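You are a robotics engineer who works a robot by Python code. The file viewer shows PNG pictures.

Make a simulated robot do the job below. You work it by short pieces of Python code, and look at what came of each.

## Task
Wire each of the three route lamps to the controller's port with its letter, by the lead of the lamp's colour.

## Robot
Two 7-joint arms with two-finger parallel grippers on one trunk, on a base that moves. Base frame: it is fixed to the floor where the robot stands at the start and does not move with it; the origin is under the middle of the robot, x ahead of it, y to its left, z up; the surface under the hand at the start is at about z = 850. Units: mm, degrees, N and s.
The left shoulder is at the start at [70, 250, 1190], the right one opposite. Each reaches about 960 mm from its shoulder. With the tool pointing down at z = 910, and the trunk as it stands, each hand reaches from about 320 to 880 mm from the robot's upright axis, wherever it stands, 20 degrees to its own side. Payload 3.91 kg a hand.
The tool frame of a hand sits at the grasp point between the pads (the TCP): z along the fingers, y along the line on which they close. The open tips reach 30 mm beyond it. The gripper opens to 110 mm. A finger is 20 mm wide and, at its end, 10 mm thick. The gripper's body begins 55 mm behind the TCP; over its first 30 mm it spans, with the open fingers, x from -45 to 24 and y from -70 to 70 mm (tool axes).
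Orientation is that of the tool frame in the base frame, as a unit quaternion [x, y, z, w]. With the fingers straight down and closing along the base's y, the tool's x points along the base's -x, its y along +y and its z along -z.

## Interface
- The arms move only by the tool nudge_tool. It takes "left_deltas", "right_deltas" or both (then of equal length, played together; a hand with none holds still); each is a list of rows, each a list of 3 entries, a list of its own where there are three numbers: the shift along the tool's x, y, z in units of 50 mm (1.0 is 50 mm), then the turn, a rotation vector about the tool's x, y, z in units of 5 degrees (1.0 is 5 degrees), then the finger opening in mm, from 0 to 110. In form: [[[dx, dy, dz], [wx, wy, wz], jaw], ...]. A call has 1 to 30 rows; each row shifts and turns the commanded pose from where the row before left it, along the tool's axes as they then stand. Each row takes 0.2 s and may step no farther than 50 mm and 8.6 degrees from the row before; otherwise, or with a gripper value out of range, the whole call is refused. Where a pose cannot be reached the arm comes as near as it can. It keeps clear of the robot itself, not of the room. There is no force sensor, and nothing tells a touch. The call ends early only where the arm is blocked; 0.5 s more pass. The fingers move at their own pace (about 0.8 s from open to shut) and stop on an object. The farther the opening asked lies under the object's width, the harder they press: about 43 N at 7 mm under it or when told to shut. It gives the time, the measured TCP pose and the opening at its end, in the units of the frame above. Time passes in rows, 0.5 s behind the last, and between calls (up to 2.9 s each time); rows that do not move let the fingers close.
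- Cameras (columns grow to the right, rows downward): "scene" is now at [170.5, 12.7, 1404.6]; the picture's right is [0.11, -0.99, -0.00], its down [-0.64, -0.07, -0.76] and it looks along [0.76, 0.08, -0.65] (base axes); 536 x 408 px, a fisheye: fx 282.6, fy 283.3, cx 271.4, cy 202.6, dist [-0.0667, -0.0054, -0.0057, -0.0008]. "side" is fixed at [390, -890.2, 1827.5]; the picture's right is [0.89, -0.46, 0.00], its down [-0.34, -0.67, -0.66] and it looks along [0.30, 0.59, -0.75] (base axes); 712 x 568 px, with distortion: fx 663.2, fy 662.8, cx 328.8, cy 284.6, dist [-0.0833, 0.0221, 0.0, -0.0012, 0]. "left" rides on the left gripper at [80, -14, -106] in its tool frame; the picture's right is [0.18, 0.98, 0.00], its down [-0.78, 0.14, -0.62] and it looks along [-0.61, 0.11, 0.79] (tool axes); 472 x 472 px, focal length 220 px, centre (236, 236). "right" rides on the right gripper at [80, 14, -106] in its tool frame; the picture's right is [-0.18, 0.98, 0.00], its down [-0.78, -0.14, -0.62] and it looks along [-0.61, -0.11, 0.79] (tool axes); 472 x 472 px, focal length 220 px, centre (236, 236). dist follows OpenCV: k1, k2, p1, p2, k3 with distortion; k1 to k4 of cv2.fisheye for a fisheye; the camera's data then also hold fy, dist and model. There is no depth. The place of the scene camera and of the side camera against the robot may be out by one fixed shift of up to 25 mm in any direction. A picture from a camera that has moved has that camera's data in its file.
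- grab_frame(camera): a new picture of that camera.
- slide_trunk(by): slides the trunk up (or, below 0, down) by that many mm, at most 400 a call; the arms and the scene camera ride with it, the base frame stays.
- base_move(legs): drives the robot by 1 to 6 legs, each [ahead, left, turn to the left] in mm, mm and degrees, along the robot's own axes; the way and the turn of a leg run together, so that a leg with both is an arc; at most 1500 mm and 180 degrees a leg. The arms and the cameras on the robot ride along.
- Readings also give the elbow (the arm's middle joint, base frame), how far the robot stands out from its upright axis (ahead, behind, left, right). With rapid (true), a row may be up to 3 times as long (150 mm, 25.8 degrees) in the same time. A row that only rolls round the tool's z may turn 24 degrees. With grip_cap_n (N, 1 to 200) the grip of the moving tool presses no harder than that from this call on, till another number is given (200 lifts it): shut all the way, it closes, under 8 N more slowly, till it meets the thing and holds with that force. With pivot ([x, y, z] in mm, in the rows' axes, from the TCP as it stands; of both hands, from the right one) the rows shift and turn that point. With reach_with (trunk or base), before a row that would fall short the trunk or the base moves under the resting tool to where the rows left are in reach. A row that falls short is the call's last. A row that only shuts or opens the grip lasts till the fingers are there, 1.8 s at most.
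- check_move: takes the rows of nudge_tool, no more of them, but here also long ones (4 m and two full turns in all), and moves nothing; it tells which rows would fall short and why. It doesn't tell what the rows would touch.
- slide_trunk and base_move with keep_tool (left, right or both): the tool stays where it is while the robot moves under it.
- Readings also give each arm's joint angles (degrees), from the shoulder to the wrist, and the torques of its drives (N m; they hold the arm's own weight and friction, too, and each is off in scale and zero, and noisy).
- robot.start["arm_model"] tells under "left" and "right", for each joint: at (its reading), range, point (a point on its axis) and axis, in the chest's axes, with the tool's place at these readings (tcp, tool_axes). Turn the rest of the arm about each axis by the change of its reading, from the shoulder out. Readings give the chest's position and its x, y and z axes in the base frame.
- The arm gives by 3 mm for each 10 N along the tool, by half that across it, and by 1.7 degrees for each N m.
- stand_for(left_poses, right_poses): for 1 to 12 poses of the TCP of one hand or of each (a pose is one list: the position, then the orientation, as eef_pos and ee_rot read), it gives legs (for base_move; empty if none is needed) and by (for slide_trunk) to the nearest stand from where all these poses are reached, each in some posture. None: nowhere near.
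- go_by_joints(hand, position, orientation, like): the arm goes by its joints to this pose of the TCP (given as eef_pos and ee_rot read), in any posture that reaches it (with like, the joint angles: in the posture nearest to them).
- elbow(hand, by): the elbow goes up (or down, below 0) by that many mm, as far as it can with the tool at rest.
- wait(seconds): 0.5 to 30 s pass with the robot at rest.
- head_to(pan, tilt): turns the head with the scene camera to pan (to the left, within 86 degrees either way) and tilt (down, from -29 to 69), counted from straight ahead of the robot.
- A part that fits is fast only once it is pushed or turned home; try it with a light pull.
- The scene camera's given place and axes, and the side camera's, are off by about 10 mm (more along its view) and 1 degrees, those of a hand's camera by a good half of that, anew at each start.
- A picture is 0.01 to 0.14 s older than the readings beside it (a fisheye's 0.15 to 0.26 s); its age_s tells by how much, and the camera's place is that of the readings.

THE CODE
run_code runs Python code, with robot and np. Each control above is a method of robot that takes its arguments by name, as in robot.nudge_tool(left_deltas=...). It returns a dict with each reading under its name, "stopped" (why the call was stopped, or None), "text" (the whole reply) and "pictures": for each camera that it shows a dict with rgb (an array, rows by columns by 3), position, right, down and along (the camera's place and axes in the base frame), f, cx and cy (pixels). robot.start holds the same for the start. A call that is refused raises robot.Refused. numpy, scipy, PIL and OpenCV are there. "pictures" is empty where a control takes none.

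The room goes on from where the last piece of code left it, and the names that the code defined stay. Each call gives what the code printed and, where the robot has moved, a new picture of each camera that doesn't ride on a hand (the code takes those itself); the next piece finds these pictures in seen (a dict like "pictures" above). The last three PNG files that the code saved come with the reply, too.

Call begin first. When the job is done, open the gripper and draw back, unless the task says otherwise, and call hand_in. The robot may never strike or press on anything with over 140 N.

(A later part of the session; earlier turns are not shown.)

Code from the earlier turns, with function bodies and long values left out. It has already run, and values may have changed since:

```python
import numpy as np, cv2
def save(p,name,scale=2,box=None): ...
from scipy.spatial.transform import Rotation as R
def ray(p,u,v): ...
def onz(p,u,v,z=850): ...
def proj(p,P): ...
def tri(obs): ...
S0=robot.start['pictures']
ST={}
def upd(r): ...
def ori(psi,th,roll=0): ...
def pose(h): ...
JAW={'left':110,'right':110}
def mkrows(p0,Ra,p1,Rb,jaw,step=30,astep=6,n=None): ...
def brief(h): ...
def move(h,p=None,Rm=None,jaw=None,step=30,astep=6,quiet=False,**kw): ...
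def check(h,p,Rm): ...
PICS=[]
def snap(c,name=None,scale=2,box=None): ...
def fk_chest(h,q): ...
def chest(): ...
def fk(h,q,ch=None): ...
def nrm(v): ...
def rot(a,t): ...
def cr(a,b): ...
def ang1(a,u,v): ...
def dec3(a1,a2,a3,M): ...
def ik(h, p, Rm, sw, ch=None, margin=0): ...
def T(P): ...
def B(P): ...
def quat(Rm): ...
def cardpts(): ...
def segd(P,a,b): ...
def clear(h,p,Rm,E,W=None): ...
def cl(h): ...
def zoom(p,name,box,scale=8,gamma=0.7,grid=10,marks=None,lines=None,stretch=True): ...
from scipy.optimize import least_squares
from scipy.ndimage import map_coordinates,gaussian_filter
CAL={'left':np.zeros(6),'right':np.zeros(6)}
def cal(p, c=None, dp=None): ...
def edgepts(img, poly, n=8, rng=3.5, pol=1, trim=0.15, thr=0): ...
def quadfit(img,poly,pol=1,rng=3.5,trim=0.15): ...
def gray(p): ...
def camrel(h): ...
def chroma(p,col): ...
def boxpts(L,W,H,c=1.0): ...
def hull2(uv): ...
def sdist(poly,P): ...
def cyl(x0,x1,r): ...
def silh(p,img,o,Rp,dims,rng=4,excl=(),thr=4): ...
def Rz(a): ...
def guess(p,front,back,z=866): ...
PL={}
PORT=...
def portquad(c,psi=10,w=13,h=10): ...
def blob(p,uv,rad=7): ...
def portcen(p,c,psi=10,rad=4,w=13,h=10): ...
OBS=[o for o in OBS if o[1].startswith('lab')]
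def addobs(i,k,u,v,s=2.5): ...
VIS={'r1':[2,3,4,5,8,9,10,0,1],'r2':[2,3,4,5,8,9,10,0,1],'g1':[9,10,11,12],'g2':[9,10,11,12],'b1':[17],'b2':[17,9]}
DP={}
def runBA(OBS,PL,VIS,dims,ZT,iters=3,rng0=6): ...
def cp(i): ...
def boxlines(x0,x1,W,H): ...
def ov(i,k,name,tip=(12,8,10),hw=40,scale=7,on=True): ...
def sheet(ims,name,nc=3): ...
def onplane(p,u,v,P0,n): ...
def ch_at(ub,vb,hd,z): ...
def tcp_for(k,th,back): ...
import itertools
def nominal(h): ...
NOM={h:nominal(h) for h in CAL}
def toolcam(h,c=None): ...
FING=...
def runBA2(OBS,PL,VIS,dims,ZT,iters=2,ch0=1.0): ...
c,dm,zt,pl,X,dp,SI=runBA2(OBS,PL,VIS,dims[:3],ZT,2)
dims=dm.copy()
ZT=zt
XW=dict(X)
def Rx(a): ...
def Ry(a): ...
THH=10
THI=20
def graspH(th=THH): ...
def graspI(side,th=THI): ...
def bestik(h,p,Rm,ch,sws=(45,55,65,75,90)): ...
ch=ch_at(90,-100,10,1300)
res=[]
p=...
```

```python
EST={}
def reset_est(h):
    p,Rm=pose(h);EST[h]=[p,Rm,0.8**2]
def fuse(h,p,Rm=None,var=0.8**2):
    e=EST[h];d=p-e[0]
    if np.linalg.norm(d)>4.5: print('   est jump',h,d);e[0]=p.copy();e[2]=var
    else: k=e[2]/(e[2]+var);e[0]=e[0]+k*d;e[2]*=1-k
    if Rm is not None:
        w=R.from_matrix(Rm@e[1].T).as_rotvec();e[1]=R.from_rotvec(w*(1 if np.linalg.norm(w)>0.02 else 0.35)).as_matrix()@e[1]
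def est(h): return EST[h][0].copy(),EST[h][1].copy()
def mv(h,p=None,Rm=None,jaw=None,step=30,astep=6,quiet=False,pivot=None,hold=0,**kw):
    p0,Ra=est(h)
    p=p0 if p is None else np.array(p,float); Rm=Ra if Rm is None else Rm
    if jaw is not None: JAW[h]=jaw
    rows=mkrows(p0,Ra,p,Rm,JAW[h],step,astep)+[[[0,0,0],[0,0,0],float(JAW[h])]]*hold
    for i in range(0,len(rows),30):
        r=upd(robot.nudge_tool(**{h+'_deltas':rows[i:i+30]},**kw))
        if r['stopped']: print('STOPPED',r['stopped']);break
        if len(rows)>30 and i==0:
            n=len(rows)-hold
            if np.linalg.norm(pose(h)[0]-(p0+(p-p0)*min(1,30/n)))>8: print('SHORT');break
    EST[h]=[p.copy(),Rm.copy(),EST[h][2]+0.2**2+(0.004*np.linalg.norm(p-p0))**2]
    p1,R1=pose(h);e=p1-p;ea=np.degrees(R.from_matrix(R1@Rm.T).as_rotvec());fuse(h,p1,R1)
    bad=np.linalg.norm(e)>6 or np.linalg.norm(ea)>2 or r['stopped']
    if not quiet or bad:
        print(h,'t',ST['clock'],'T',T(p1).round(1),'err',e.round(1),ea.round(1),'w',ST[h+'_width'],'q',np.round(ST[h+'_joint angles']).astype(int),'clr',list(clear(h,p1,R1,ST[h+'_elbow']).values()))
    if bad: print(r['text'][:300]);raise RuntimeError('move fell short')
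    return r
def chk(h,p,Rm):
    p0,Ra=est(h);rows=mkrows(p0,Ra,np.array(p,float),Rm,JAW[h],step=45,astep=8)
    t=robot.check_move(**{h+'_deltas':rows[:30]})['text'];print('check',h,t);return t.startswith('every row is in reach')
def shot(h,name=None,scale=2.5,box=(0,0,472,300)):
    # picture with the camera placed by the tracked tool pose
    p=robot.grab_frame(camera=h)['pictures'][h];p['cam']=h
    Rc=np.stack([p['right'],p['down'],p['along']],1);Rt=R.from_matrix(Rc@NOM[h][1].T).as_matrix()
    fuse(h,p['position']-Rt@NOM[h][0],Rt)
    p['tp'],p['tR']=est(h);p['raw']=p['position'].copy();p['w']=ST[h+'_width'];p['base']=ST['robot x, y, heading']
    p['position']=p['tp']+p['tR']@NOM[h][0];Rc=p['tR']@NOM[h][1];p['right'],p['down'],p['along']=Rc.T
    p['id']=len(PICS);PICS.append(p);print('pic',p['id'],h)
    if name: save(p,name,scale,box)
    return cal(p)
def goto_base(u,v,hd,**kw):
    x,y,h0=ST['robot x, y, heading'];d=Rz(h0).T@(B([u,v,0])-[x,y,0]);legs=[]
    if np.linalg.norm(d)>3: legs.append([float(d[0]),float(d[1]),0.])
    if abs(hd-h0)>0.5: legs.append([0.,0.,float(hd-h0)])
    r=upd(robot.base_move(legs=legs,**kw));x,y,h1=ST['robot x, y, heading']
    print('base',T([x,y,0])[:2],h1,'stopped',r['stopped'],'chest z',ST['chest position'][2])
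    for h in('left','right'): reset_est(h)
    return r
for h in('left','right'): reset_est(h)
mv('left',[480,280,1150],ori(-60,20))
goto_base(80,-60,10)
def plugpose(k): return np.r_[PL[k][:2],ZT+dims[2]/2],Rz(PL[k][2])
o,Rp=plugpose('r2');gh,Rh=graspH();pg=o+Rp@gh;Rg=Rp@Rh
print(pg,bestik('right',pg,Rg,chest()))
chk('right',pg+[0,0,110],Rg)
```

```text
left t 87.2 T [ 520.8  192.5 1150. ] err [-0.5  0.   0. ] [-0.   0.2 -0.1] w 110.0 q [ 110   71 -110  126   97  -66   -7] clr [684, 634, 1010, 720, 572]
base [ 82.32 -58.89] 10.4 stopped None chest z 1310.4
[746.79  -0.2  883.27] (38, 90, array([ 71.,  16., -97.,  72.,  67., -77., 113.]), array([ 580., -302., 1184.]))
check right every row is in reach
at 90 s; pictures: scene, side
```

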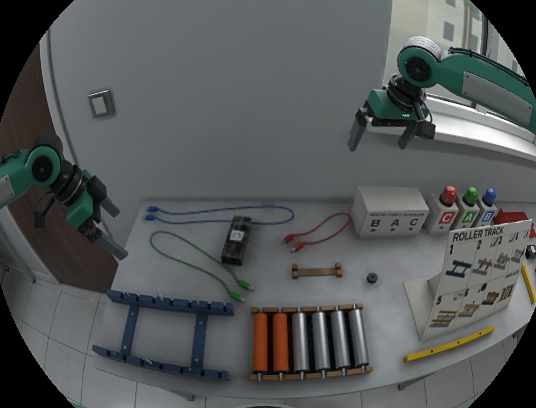

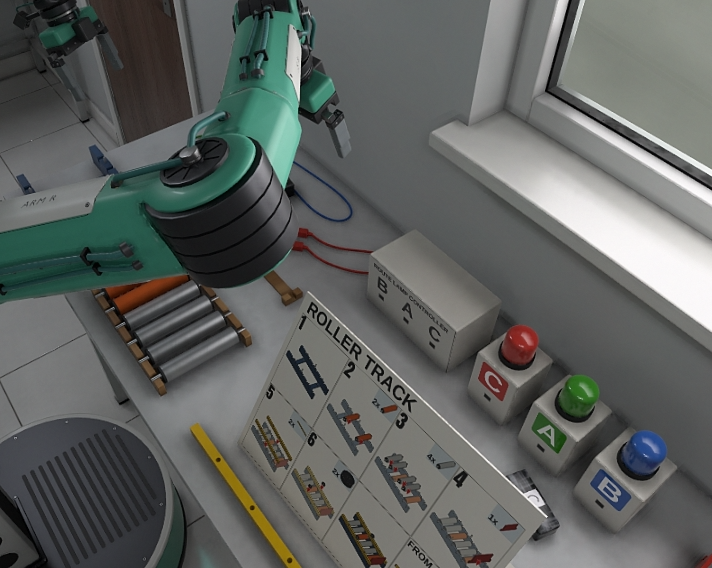

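```python
def fitplug(ps,col,o,Rp,free='xyY',rng=5,excl=None,prior=None,name=None,iters=4,hw=45):
    # ps: list of corrected pictures; free: x y z (world shifts), R P Y (turns about plug x,y and world z)
    ims=[chroma(p,col) for p in ps]
    def mk(x):
        d=dict(zip(free,x));g=lambda k:d.get(k,0.)
        return o+np.array([g('x'),g('y'),g('z')]),Rz(g('Y'))@Rp@Ry(g('P'))@Rx(g('R'))
    x=np.zeros(len(free));bp=boxpts(*dims)
    for it in range(iters):
        o1,R1=mk(x);E=[silh(p,im,o1,R1,dims,rng=rng if it<2 else 2.5,excl=excl(p) if excl else ()) for p,im in zip(ps,ims)]
        def res(x):
            o1,R1=mk(x);r=[sdist(hull2(proj(p,bp@R1.T+o1)),e)/0.6 for p,e in zip(ps,E) if len(e)]
            return np.concatenate(r+[x/(prior if prior is not None else 20.)])
        s=least_squares(res,x,loss='soft_l1',f_scale=1.5);x=s.x
    o1,R1=mk(x);sd_=np.sqrt(np.diag(np.linalg.inv(s.jac.T@s.jac)))
    print('fit',dict(zip(free,x.round(2))),'sd',sd_,'n',[len(e) for e in E],'rms',round(float(np.sqrt(np.mean(s.fun[:-len(x)]**2))*0.6),2))
    if name:
        out=[]
        for p,e in zip(ps,E):
            H=hull2(proj(p,bp@R1.T+o1));L=[proj(p,l@R1.T+o1) for l in boxlines(0,*TIP)]+[np.vstack([H,H[:1]])]
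            uv=proj(p,o1-R1[:,0]*7)[0];out.append(zoom(p,name,(uv[0]-hw,uv[1]-hw,uv[0]+hw,uv[1]+hw),700/(2*hw),lines=L,marks=e))
        sheet(out,name,min(2,len(out)))
    return o1,R1
TIP=(12.5,8,11)
mv('right',pg+[0,0,200],Rg,jaw=24)
mv('right',pg+[0,0,45],Rg,hold=2)
a=shot('right','a.png')
o,Rp=fitplug([a],'r',o,Rp,name='b.png')
```

```text
right t 92.5 T [ 736.  -129.6 1082.4] err [ 0.5  0.4 -0.9] [-0.1  0.1 -0.2] w 24.4 q [ 105   16 -118   84   98  -73  116] clr [225, 316, 216, 386, 269]
right t 94.3 T [ 735.3 -127.3  930.3] err [-0.6  2.5  2. ] [-0.1 -0.  -0.1] w 24.4 q [  92   12 -124   78   90  -62  118] clr [152, 319, 140, 396, 286]
pic 22 right
fit {'x': np.float64(-3.4), 'y': np.float64(1.27), 'Y': np.float64(-0.37)} sd [1.77 1.68 0.86] n [25] rms 0.14
at 94 s; pictures: scene, side, a.png, b.png
```

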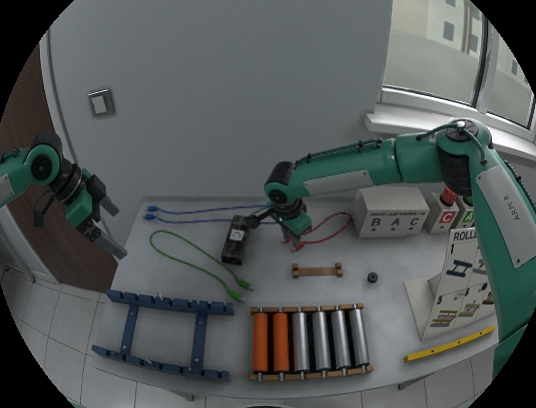

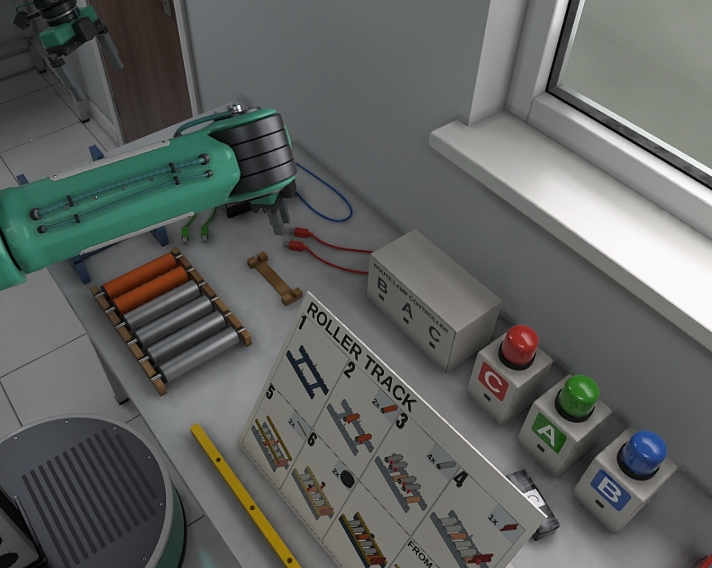

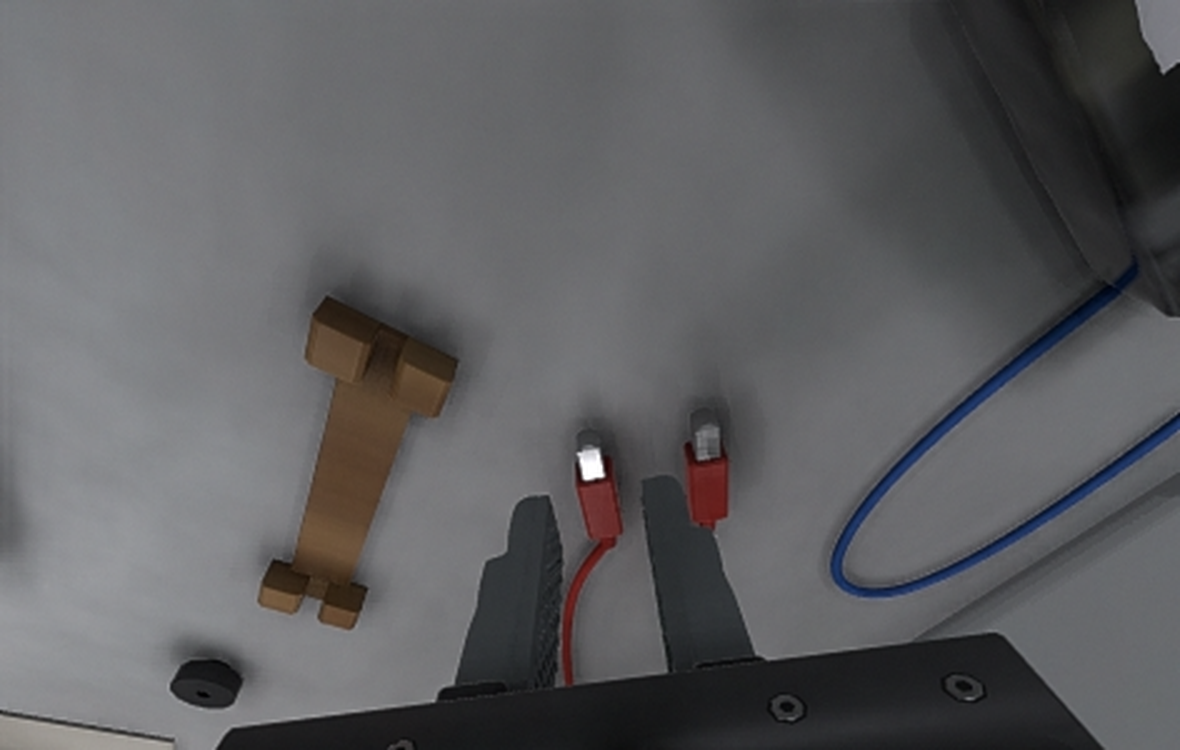

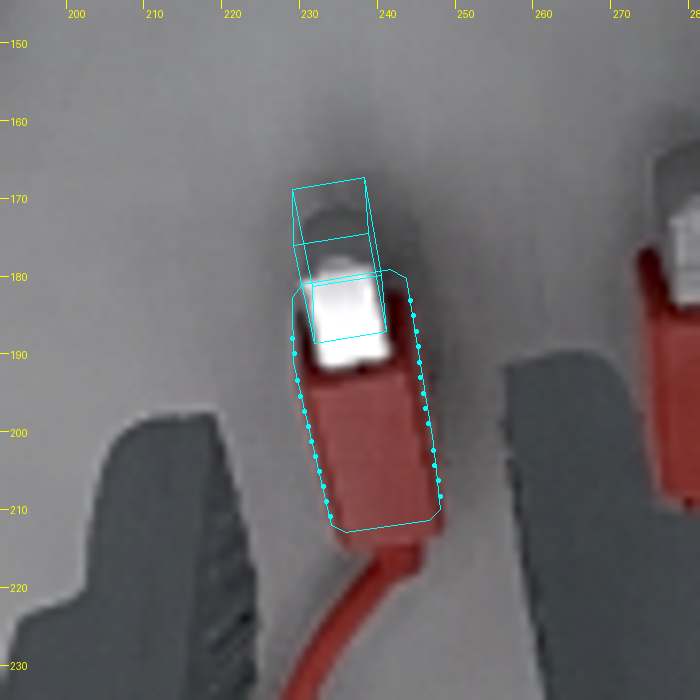

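```python
def fingerpolys(p):
    out=[];w=p['w']/2
    for s in(-1,1):
        for (y1,z0,z1) in((10,30,0),(17,8,-55)):
            P=np.array([[x,s*(w+y),z] for x in(-10,10) for y in(0,y1) for z in(z0,z1)],float)
            out.append(hull2(proj(p,P@p['tR'].T+p['tp'])))
    return out
def tippts(): return boxpts(TIP[0],TIP[1],TIP[2],0.3)+[TIP[0],0,0]
def scan(img,poly,ok,rng,sign,thr=3):
    pts=[]
    for i in range(len(poly)):
        a,b=poly[i],poly[(i+1)%len(poly)];l=np.linalg.norm(b-a)
        if l<3: continue
        d=(b-a)/l;nn=np.array([d[1],-d[0]])*sign
        for t in np.linspace(0.8,l-0.8,max(2,int(l/1.5))):
            c=a+d*t
            if c.min()<6 or c.max()>465 or not ok(c): continue
            s=np.arange(-rng-1,rng+1.01,0.25);P=c+s[:,None]*nn
            v=map_coordinates(img,[P[:,1],P[:,0]],order=1,mode='nearest')
            g=v[:-4]-v[4:];k=(g*(v[4:]<0.6*v.max())).argmax()
            if 0<k<len(g)-1 and g[k]>thr:
                w=np.clip(g-0.5*g[k],0,None)*(abs(np.arange(len(g))-k)<=6)
                pts.append(c+(w@s[2:-2]/w.sum())*nn)
    return np.array(pts).reshape(-1,2)
def silh2(p,img,o,Rp,rng,excl=()):
    H=hull2(proj(p,boxpts(*dims)@Rp.T+o));Bt=hull2(proj(p,cyl(-dims[0],-dims[0]-11,3.3)@Rp.T+o));Tp=hull2(proj(p,tippts()@Rp.T+o))
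    front=(Rp[:,0]@(p['position']-o))>0
    sd1=lambda e,c:sdist(e,c[None])[0]
    free=lambda c:all(sd1(e,c)>1.5 for e in excl)
    E1=scan(img,H,lambda c:free(c) and sd1(Bt,c)>0.7 and (not front or sd1(Tp,c)>1),rng,1)
    E2=scan(img,Tp,lambda c:free(c) and sd1(H,c)<-2,min(rng,4),-1) if front else np.zeros((0,2))
    return E1,E2
def fitplug(ps,col,o,Rp,free='xyY',rng=5,excl=fingerpolys,prior=None,name=None,iters=5,hw=45,frame=None):
    ims=[chroma(p,col) for p in ps];Fm=np.eye(3) if frame is None else frame
    def mk(x):
        d=dict(zip(free,x));g=lambda k:d.get(k,0.)
        return o+Fm@np.array([g('x'),g('y'),g('z')]),Fm@Rz(g('Y'))@Fm.T@Rp@Rz(g('Q'))@Ry(g('P'))@Rx(g('R'))
    x=np.zeros(len(free));bp=boxpts(*dims);tp=tippts();X_=[excl(p) if excl else () for p in ps]
    for it in range(iters):
        o1,R1=mk(x);E=[silh2(p,im,o1,R1,rng if it<3 else 2.5,ex) for p,im,ex in zip(ps,ims,X_)]
        def res(x):
            o1,R1=mk(x);r=[]
            for p,(e,e2) in zip(ps,E):
                if len(e): r.append(sdist(hull2(proj(p,bp@R1.T+o1)),e)/0.6)
                if len(e2): r.append(sdist(hull2(proj(p,tp@R1.T+o1)),e2)/0.9)
            return np.concatenate(r+[x/(np.array(prior) if prior is not None else 20.)])
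        s=least_squares(res,x,loss='soft_l1',f_scale=1.5);x=s.x
    o1,R1=mk(x);sd_=np.sqrt(np.diag(np.linalg.inv(s.jac.T@s.jac)))
    print('fit',free,x,'sd',sd_,'n',[(len(e),len(e2)) for e,e2 in E],'rms',round(float(np.sqrt(np.mean(s.fun[:-len(x)]**2))*0.6),2))
    if name:
        out=[]
        for p,e in zip(ps,E):
            H=hull2(proj(p,bp@R1.T+o1));H2=hull2(proj(p,tp@R1.T+o1));L=[np.vstack([H,H[:1]]),np.vstack([H2,H2[:1]])]
            uv=proj(p,o1-R1[:,0]*7)[0];out.append(zoom(p,name,(uv[0]-hw,uv[1]-hw,uv[0]+hw,uv[1]+hw),700/(2*hw),lines=L,marks=np.vstack(e)))
        sheet(out,name,min(2,len(out)))
    return o1,R1
o,Rp=fitplug([a],'r',o,Rp,name='a.png');print(o,plugpose('r2')[0])
pg=o+Rp@gh;Rg=Rp@Rh
mv('right',pg+[0,0,18],Rg,hold=2,step=15)
b=shot('right')
o,Rp=fitplug([b],'r',o,Rp,name='b.png');print(o)
```

```text
fit xyY [ 2.82 -2.68  0.45] sd [0.31 0.31 0.61] n [(38, 10)] rms 0.3
[758.78 -12.38 858.26] [759.36 -10.97 858.26]
right t 95.2 T [ 735.7 -130.1  901.2] err [ 0.9  1.2 -0.1] [-0.1 -0.2  0.2] w 24.4 q [  90   12 -125   76   88  -60  118] clr [135, 319, 121, 398, 291]
pic 23 right
fit xyY [ 0.4  -0.05 -0.09] sd [0.3  0.29 0.5 ] n [(42, 14)] rms 0.39
[759.18 -12.43 858.26]
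at 95 s; pictures: scene, side, a.png, b.png
```

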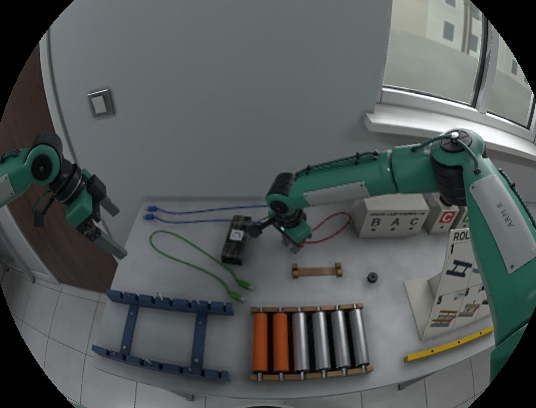

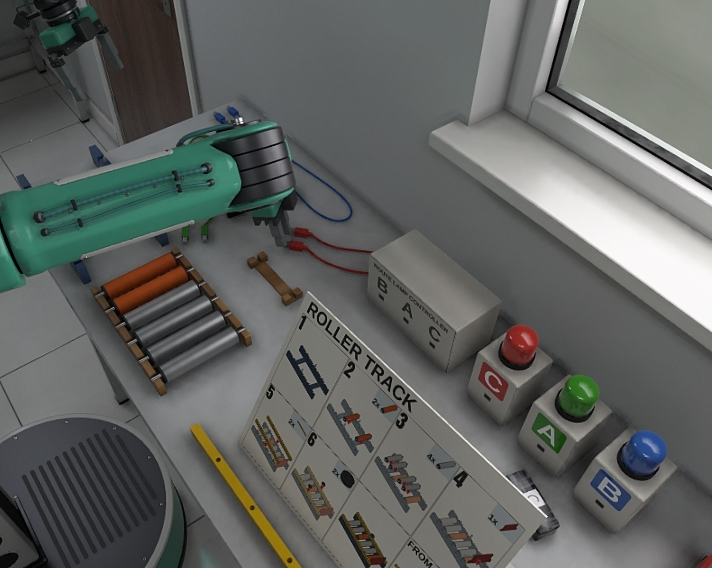

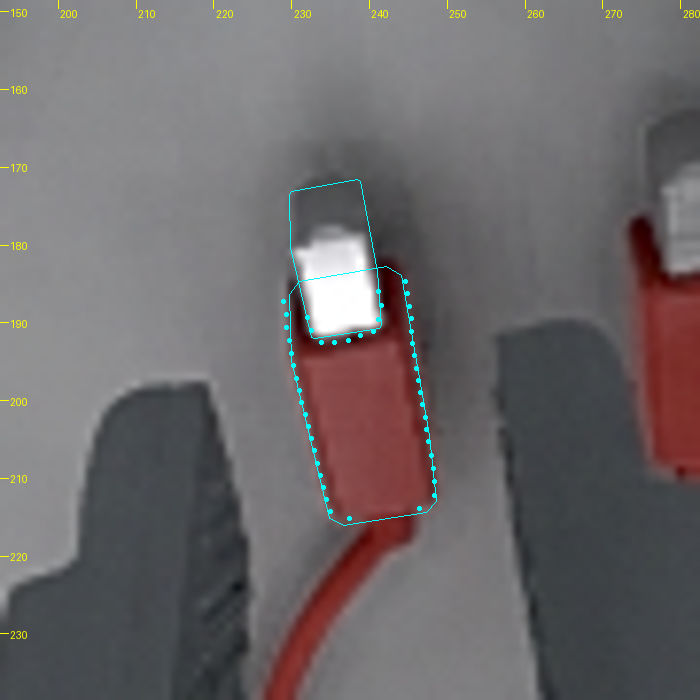

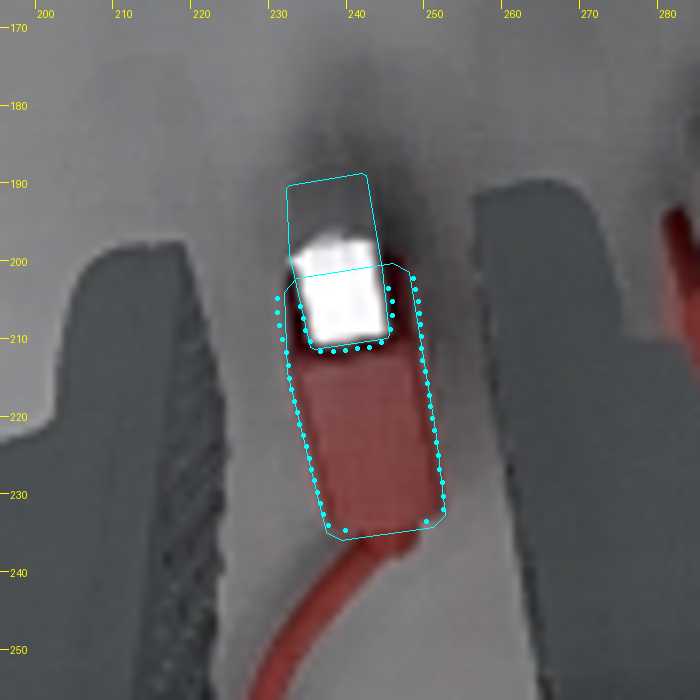

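```python
pg=o+Rp@gh;Rg=Rp@Rh
mv('right',pg,Rg,hold=1,step=8)
b=shot('right')
o2,Rp2=fitplug([b],'r',o,Rp,name='a.png');print('plug in grasp frame',Rp.T@(o2-o))
mv('right',jaw=0,grip_cap_n=30,hold=1)
mv('right',pg+[0,0,40],Rg,step=10,hold=1)
b=shot('right','b.png')
```

```text
right t 96.2 T [ 734.7 -132.6  881.8] err [-0.  -1.3 -1.5] [ 0.3 -0.  -0.1] w 24.4 q [  87   11 -126   74   88  -58  118] clr [127, 318, 112, 399, 293]
pic 24 right
fit xyY [0.76 0.03 0.09] sd [0.29 0.28 0.45] n [(43, 15)] rms 0.39
plug in grasp frame [-0.56 -0.52  0.  ]
right t 97.4 T [ 735.  -132.3  881.9] err [ 0.2 -0.8 -0.9] [-0.2  0.1 -0.2] w 6.5 q [  87   11 -126   73   88  -59  118] clr [131, 319, 116, 400, 294]
right t 98.8 T [ 735.1 -131.   922.8] err [ 0.1  0.3 -0.5] [-0.   0.1 -0.3] w 6.5 q [  91   12 -124   77   89  -62  118] clr [143, 317, 131, 393, 285]
pic 25 right
at 99 s; pictures: scene, side, a.png, b.png
```

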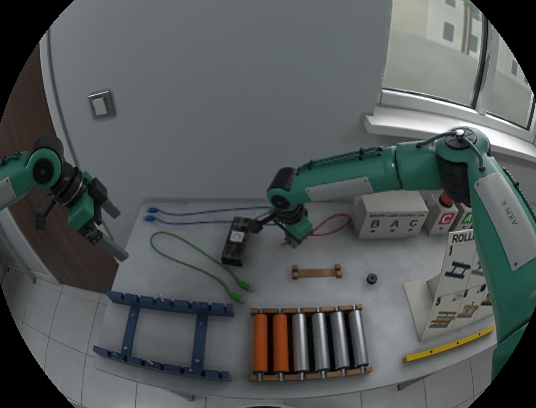

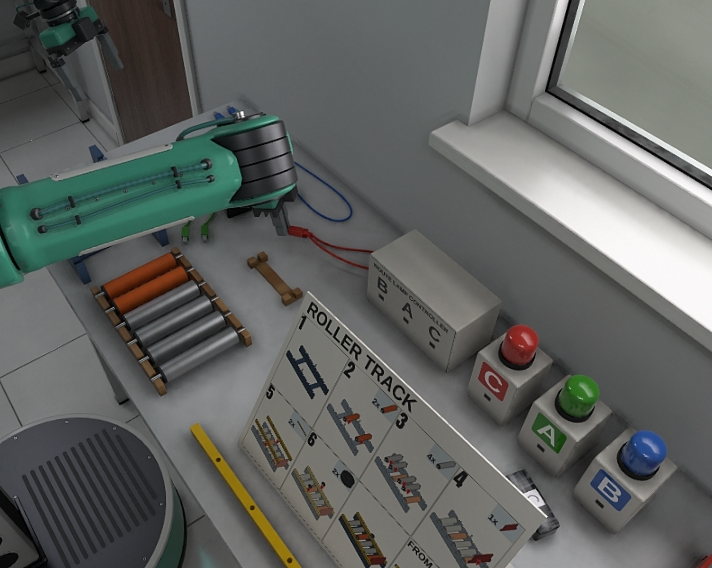

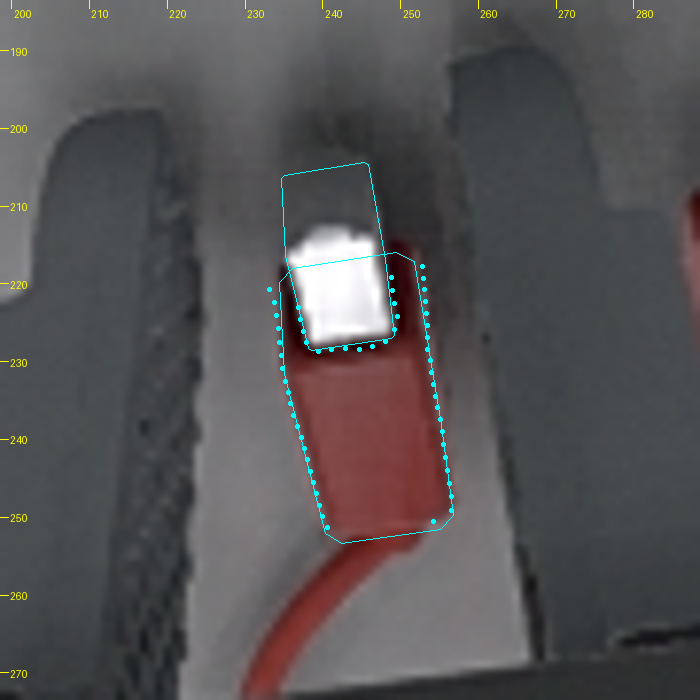

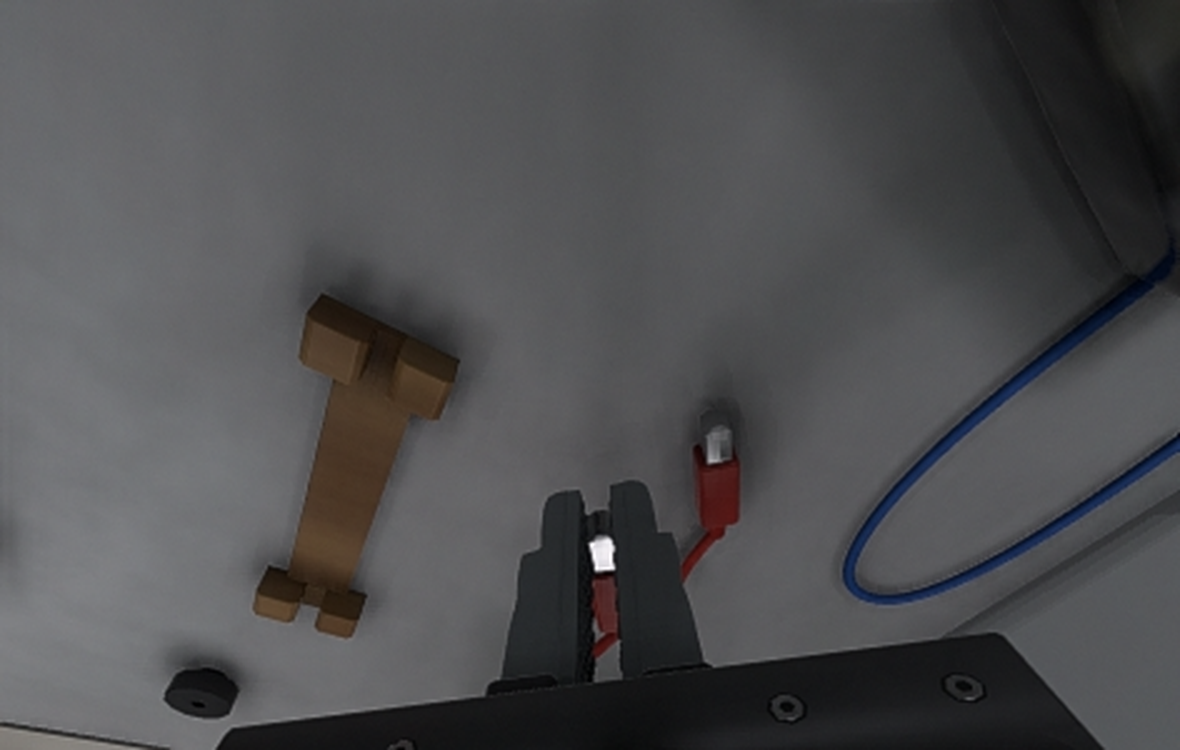

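```python
HP={}
HP['right']=(-Rh.T@gh,Rh.T)
def toolfor(h,o,Rp):
    ot,Rt=HP[h];Rm=Rp@Rt.T;return np.array(o)-Rm@ot,Rm
def heldpose(h):
    p,Rm=est(h);ot,Rt=HP[h];return p+Rm@ot,Rm@Rt
Rho=Rz(-110)@Rx(-25);oho=B([680,-140,1020])
gi,Ri=graspI(1)
print(bestik('right',*toolfor('right',oho,Rho),chest()),bestik('left',oho+Rho@gi,Rho@Ri,chest()),(Rho@Ri)[:,2])
mv('right',pg+[0,0,110],Rg,step=15)
pt,Rt=toolfor('right',oho,Rho)
if chk('right',pt,Rt): mv('right',pt,Rt,step=15,astep=5)
pi_,RI=oho+Rho@gi,Rho@Ri
chk('left',pi_-RI[:,2]*110,RI)
```

```text
(38, 90, array([ 81.,  33., -92.,  85., 110., -77., -10.]), array([ 575., -414., 1260.])) (24, 75, array([  84.,   26., -116.,  106.,  -11.,  -29.,   20.]), array([ 444.,  439., 1268.])) [ 0.68 -0.61 -0.4 ]
right t 100.2 T [ 734.6 -130.7  992.9] err [-0.5  0.5 -0.4] [0.1 0.  0.2] w 6.5 q [  97   15 -122   82   92  -66  117] clr [178, 310, 170, 382, 273]
check right every row is in reach
right t 105.3 T [ 680.5 -160.9 1041.6] err [-0.1 -1.3 -1.1] [ 0.1 -0.1  0.2] w 6.5 q [  87   33 -101   86  115  -72  -12] clr [100, 227, 122, 171, 253]
check left every row is in reach
at 105 s; pictures: scene, side
```

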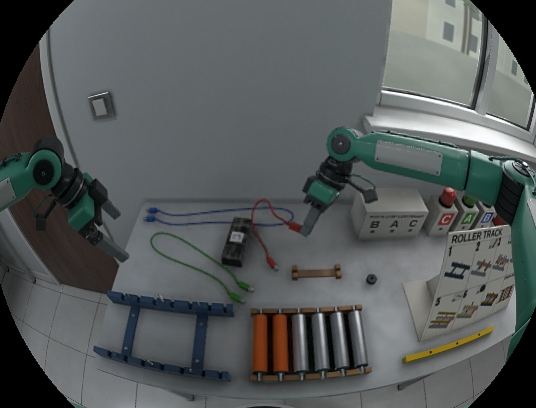

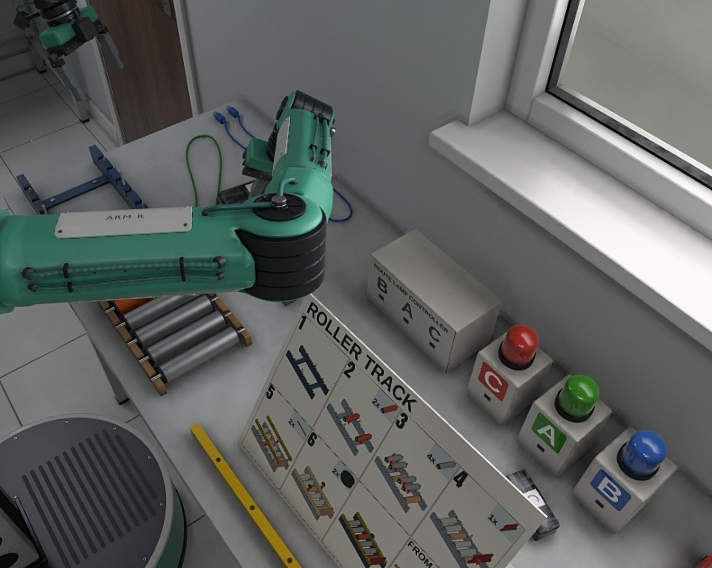

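```python
mv('left',pi_-RI[:,2]*110,RI,jaw=60,hold=2)
a=shot('left','a.png')
b=snap('scene','b.png',5,(200,130,420,310))
```

```text
left t 112.2 T [ 614.2  -31.1 1072.9] err [ 0.9 -0.6  0.5] [-0.1  0.3  0.2] w 60.1 q [  77   44 -103  124    4  -32   -5] clr [508, 436, 852, 516, 351]
pic 26 left
pic 27 scene
at 113 s; pictures: scene, side, a.png, b.png
```

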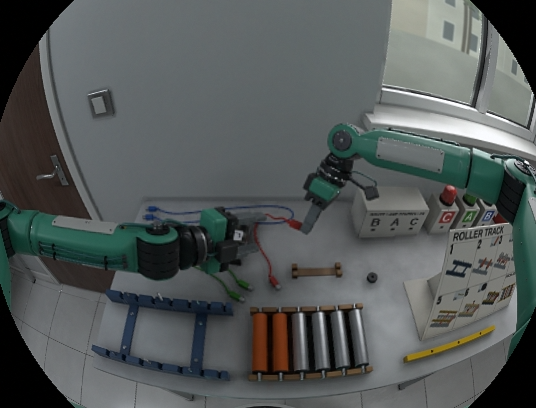

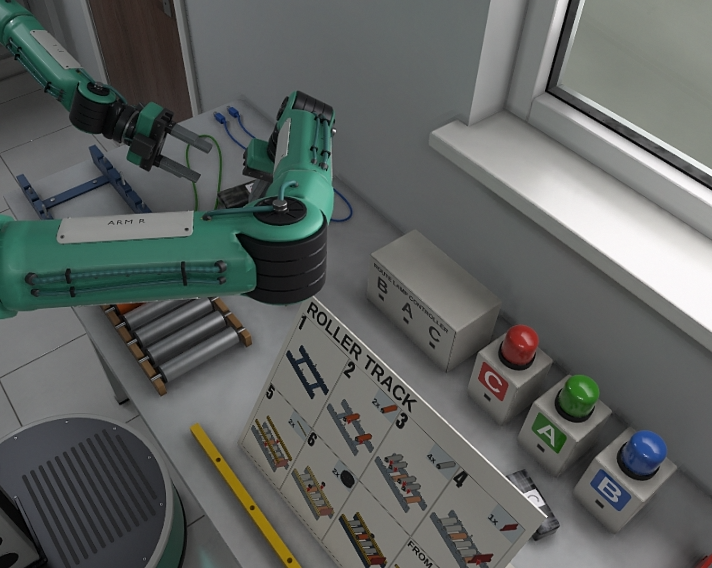

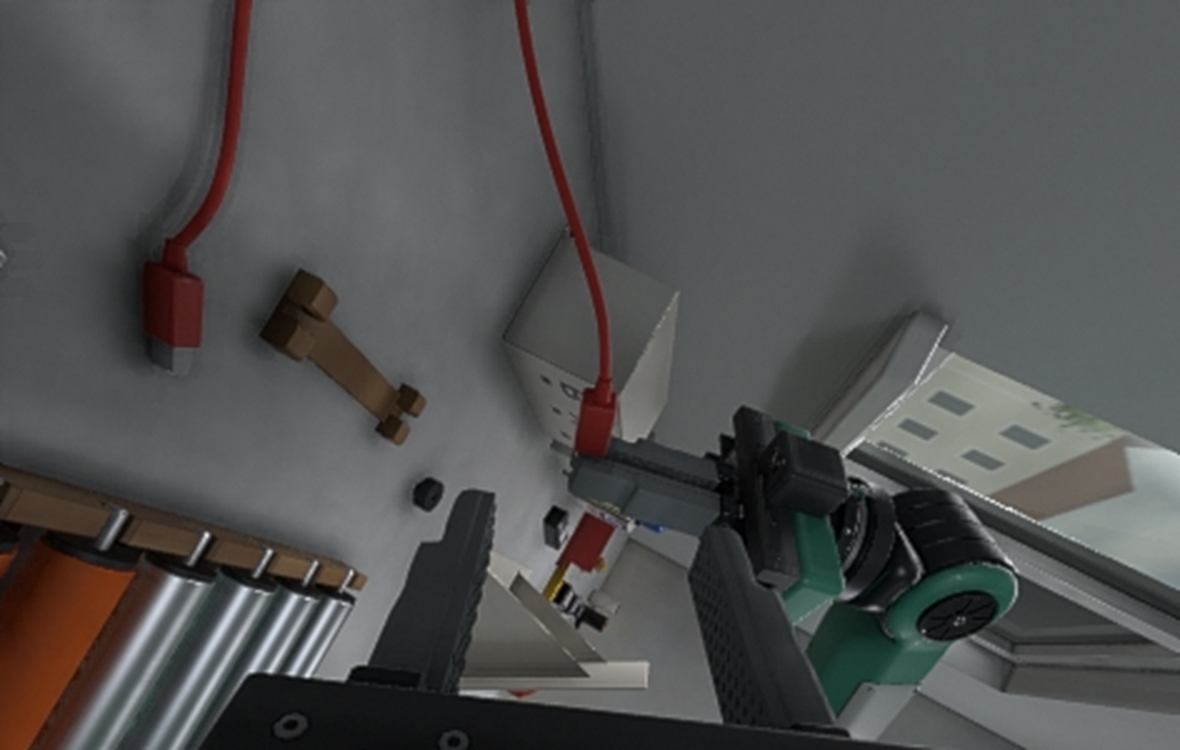

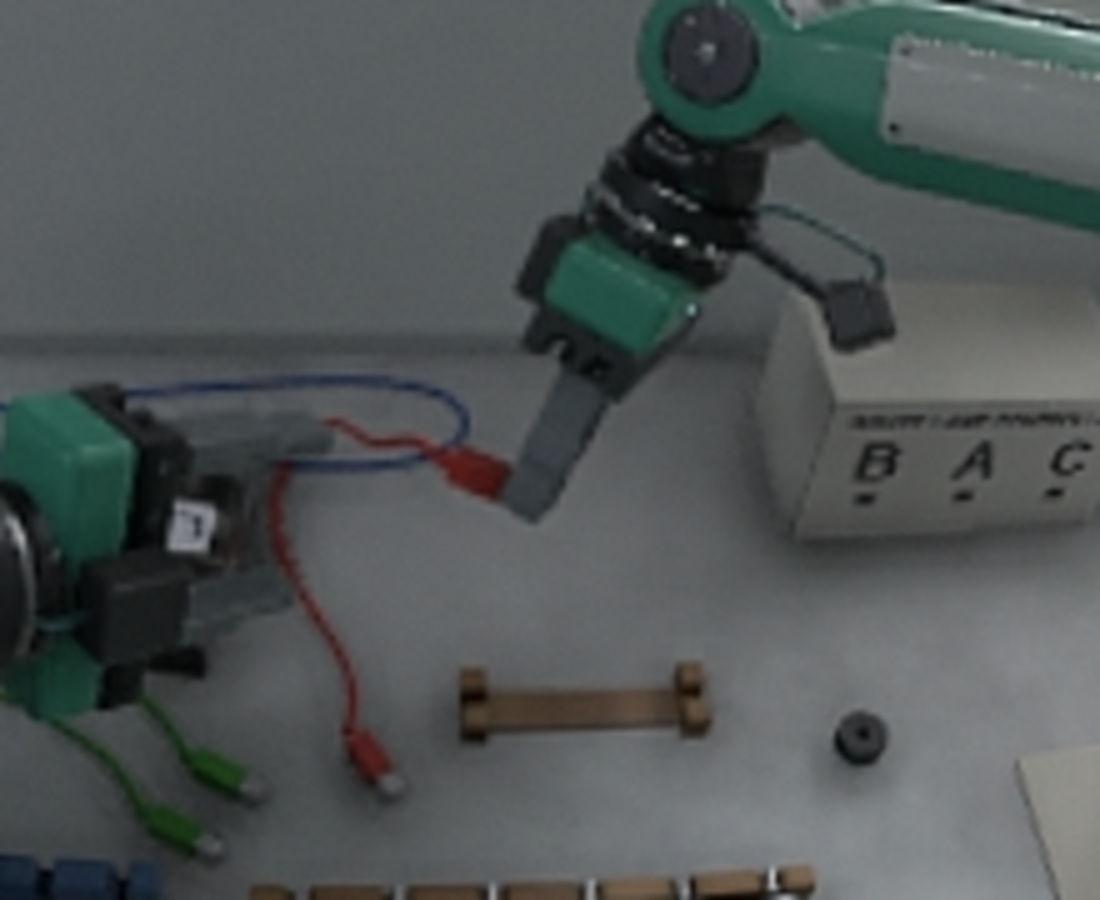

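```python
oh,Rhp=heldpose('right')
o1,R1=fitplug([a],'r',oh,Rhp,free='xyzQP',prior=[2,2,2,2,3],frame=Rhp)
mv('left',pi_-RI[:,2]*60,RI,hold=2,step=15);b=shot('left')
mv('left',pi_-RI[:,2]*28,RI,hold=2,step=15,jaw=44);c_=shot('left','a.png')
o1,R1=fitplug([a,b,c_],'r',oh,Rhp,free='xyzQP',prior=[2,2,2,2,3],frame=Rhp,name='b.png',hw=35)
```

```text
fit xyzQP [ 3.49  0.04  2.94 -1.   -1.48] sd [1.42 1.48 0.27 1.88 0.87] n [(39, 0)] rms 0.27
left t 113.9 T [ 642.8  -64.4 1051.7] err [ 0.6  2.2 -0.9] [ 0.  -0.  -0.4] w 60.1 q [  75   38 -102  117    3  -30   -5] clr [472, 404, 812, 487, 323]
pic 28 left
left t 115.0 T [ 661.5  -91.7 1041.3] err [ 1.9 -1.7  1.4] [ 0.  -0.  -0.4] w 44.0 q [  74   33 -102  111    2  -30   -4] clr [444, 379, 785, 464, 302]
pic 29 left
fit xyzQP [ 7.59  3.72  2.57 -6.55 -0.14] sd [0.84 0.68 0.16 1.68 0.52] n [(39, 0), (45, 0), (48, 0)] rms 0.51
at 115 s; pictures: scene, side, a.png, b.png
```

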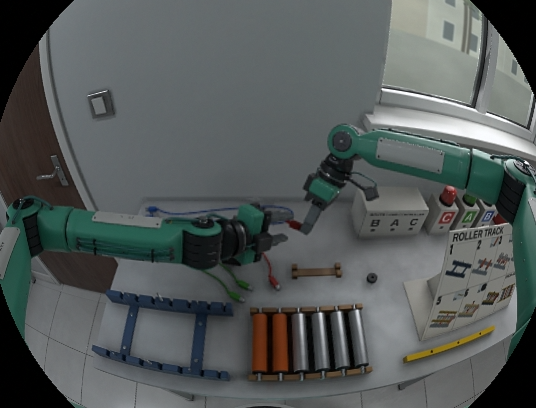

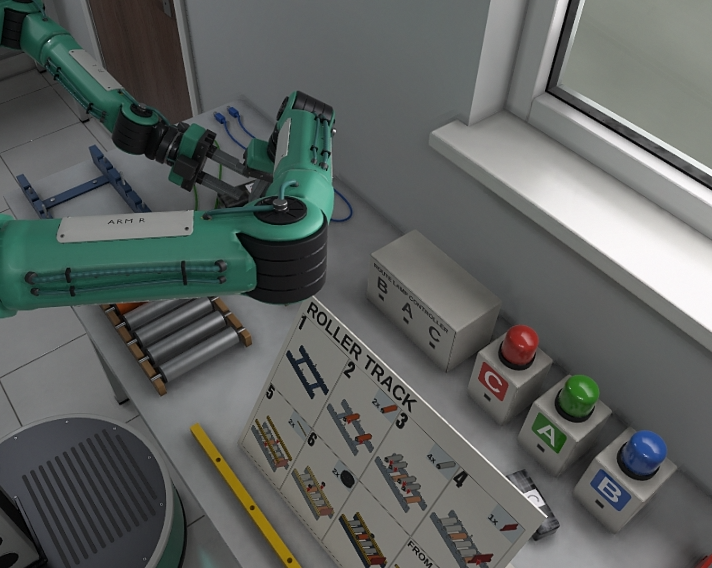

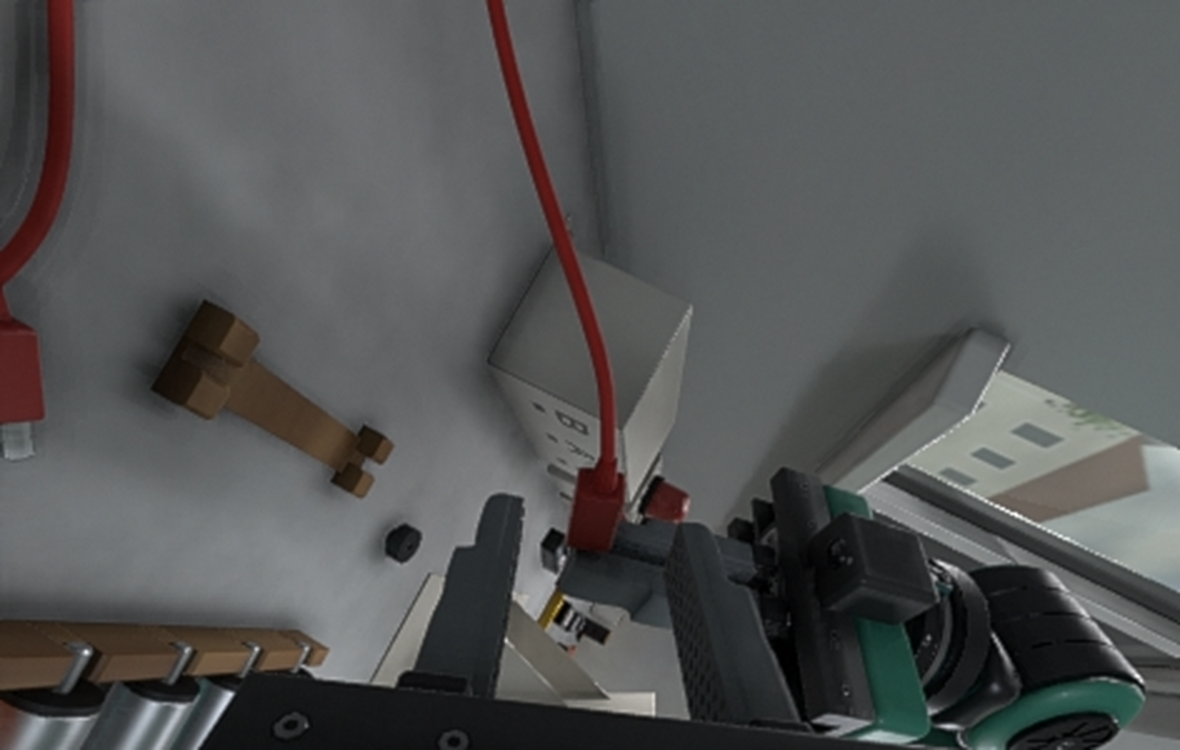

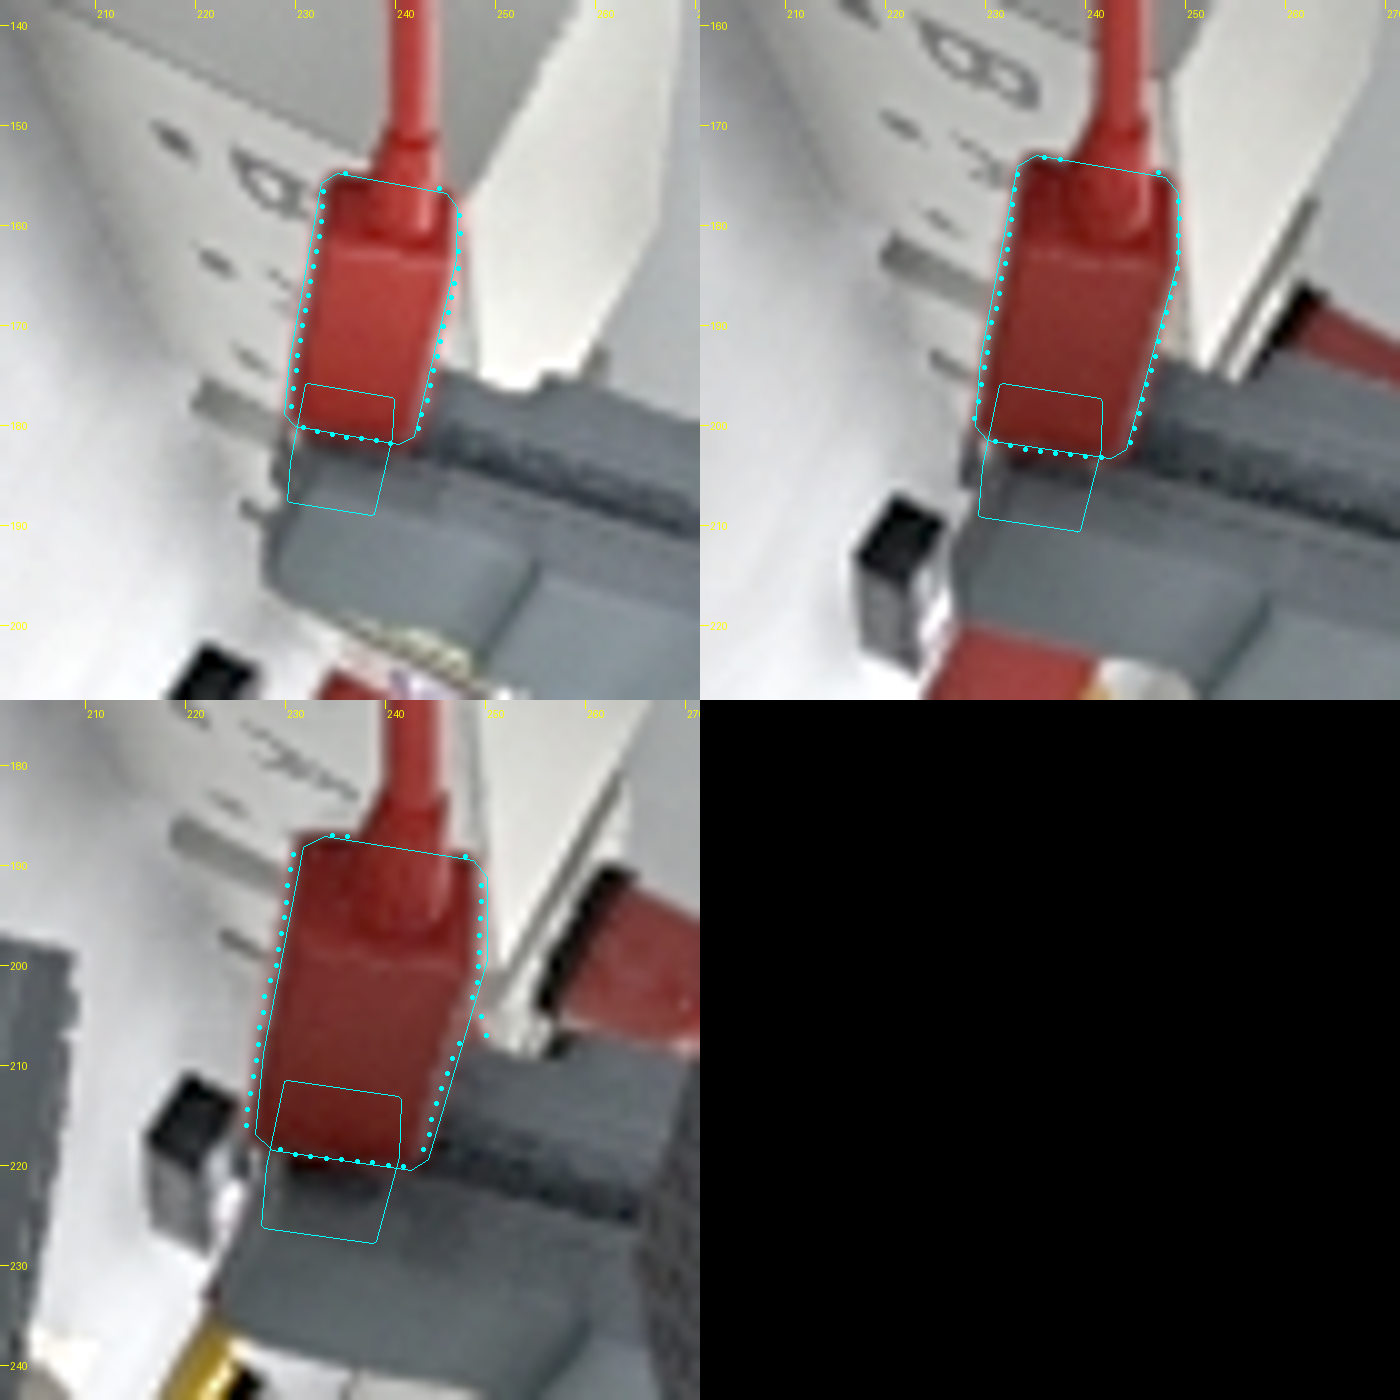

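```python
d0=dims.copy()
for dd in ([27.4,13.3,15.65,1.5],[27.2,13.3,14.8,1.0],[27,13,15,1.0],[26.5,13,14.5,1.0],[26,13,15,0.7],[26,12.5,15,0.7],[27,12.5,15,0.7]):
    dims=np.array(dd);print(dd)
    for p in (a,c_): fitplug([p],'r',oh,Rhp,free='xyzP',prior=[2,2,2,3],frame=Rhp,iters=4)
    fitplug([a,b,c_],'r',oh,Rhp,free='xyzP',prior=[2,2,2,3],frame=Rhp,iters=4)
dims=d0
r_=shot('right','a.png')
```

```text
[27.4, 13.3, 15.65, 1.5]
fit xyzP [ 3.25 -0.05  2.92 -1.55] sd [1.35 1.46 0.27 0.86] n [(39, 0)] rms 0.28
fit xyzP [ 2.38  0.93  1.49 -0.76] sd [1.06 0.85 0.19 0.61] n [(49, 0)] rms 0.45
fit xyzP [ 5.92  3.37  2.44 -0.66] sd [0.84 0.72 0.16 0.5 ] n [(39, 0), (44, 0), (49, 0)] rms 0.6
[27.2, 13.3, 14.8, 1.0]
fit xyzP [ 1.94 -1.19  2.62 -0.9 ] sd [1.25 1.39 0.25 0.79] n [(40, 0)] rms 0.09
fit xyzP [ 1.23  0.11  1.15 -0.1 ] sd [0.95 0.77 0.18 0.55] n [(52, 0)] rms 0.41
fit xyzP [ 4.86  2.68  2.15 -0.02] sd [0.72 0.65 0.15 0.47] n [(40, 0), (45, 0), (51, 0)] rms 0.59
[27, 13, 15, 1.0]
fit xyzP [ 1.79 -1.31  2.65 -1.05] sd [1.25 1.39 0.25 0.8 ] n [(40, 0)] rms 0.13
fit xyzP [ 1.05 -0.02  1.19 -0.28] sd [0.93 0.75 0.17 0.55] n [(53, 0)] rms 0.39
fit xyzP [ 4.51  2.35  2.15 -0.18] sd [0.73 0.65 0.15 0.48] n [(40, 0), (45, 0), (50, 0)] rms 0.59
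[26.5, 13, 14.5, 1.0]
fit xyzP [ 0.4  -2.77  2.41 -0.58] sd [1.33 1.46 0.25 0.81] n [(39, 0)] rms 0.12
fit xyzP [-1.22 -1.71  0.84  0.09] sd [0.96 0.78 0.17 0.56] n [(52, 0)] rms 0.41
fit xyzP [2.68 0.87 1.85 0.34] sd [0.75 0.66 0.16 0.49] n [(39, 0), (45, 0), (49, 0)] rms 0.68
[26, 13, 15, 0.7]
fit xyzP [ 1.21 -1.45  2.62 -1.02] sd [1.24 1.38 0.25 0.81] n [(40, 0)] rms 0.17
fit xyzP [ 0.52 -0.11  1.13 -0.1 ] sd [0.93 0.75 0.17 0.55] n [(53, 0)] rms 0.43
fit xyzP [ 3.96  2.21  2.12 -0.09] sd [0.74 0.65 0.15 0.48] n [(40, 0), (46, 0), (51, 0)] rms 0.59
[26, 12.5, 15, 0.7]
fit xyzP [ 0.86 -1.96  2.58 -1.02] sd [1.28 1.42 0.25 0.81] n [(40, 0)] rms 0.22
fit xyzP [-0.22 -0.82  1.08 -0.27] sd [0.95 0.76 0.17 0.56] n [(52, 0)] rms 0.42
fit xyzP [ 3.37  1.56  2.05 -0.13] sd [0.75 0.65 0.15 0.49] n [(40, 0), (46, 0), (50, 0)] rms 0.63
[27, 12.5, 15, 0.7]
fit xyzP [ 2.   -1.07  2.67 -1.08] sd [1.24 1.38 0.25 0.77] n [(41, 0)] rms 0.12
fit xyzP [ 1.39  0.19  1.22 -0.3 ] sd [0.94 0.76 0.17 0.54] n [(53, 0)] rms 0.39
fit xyzP [ 4.91  2.68  2.19 -0.22] sd [0.71 0.64 0.15 0.46] n [(40, 0), (45, 0), (52, 0)] rms 0.58
pic 30 right
at 116 s; pictures: a.png
```

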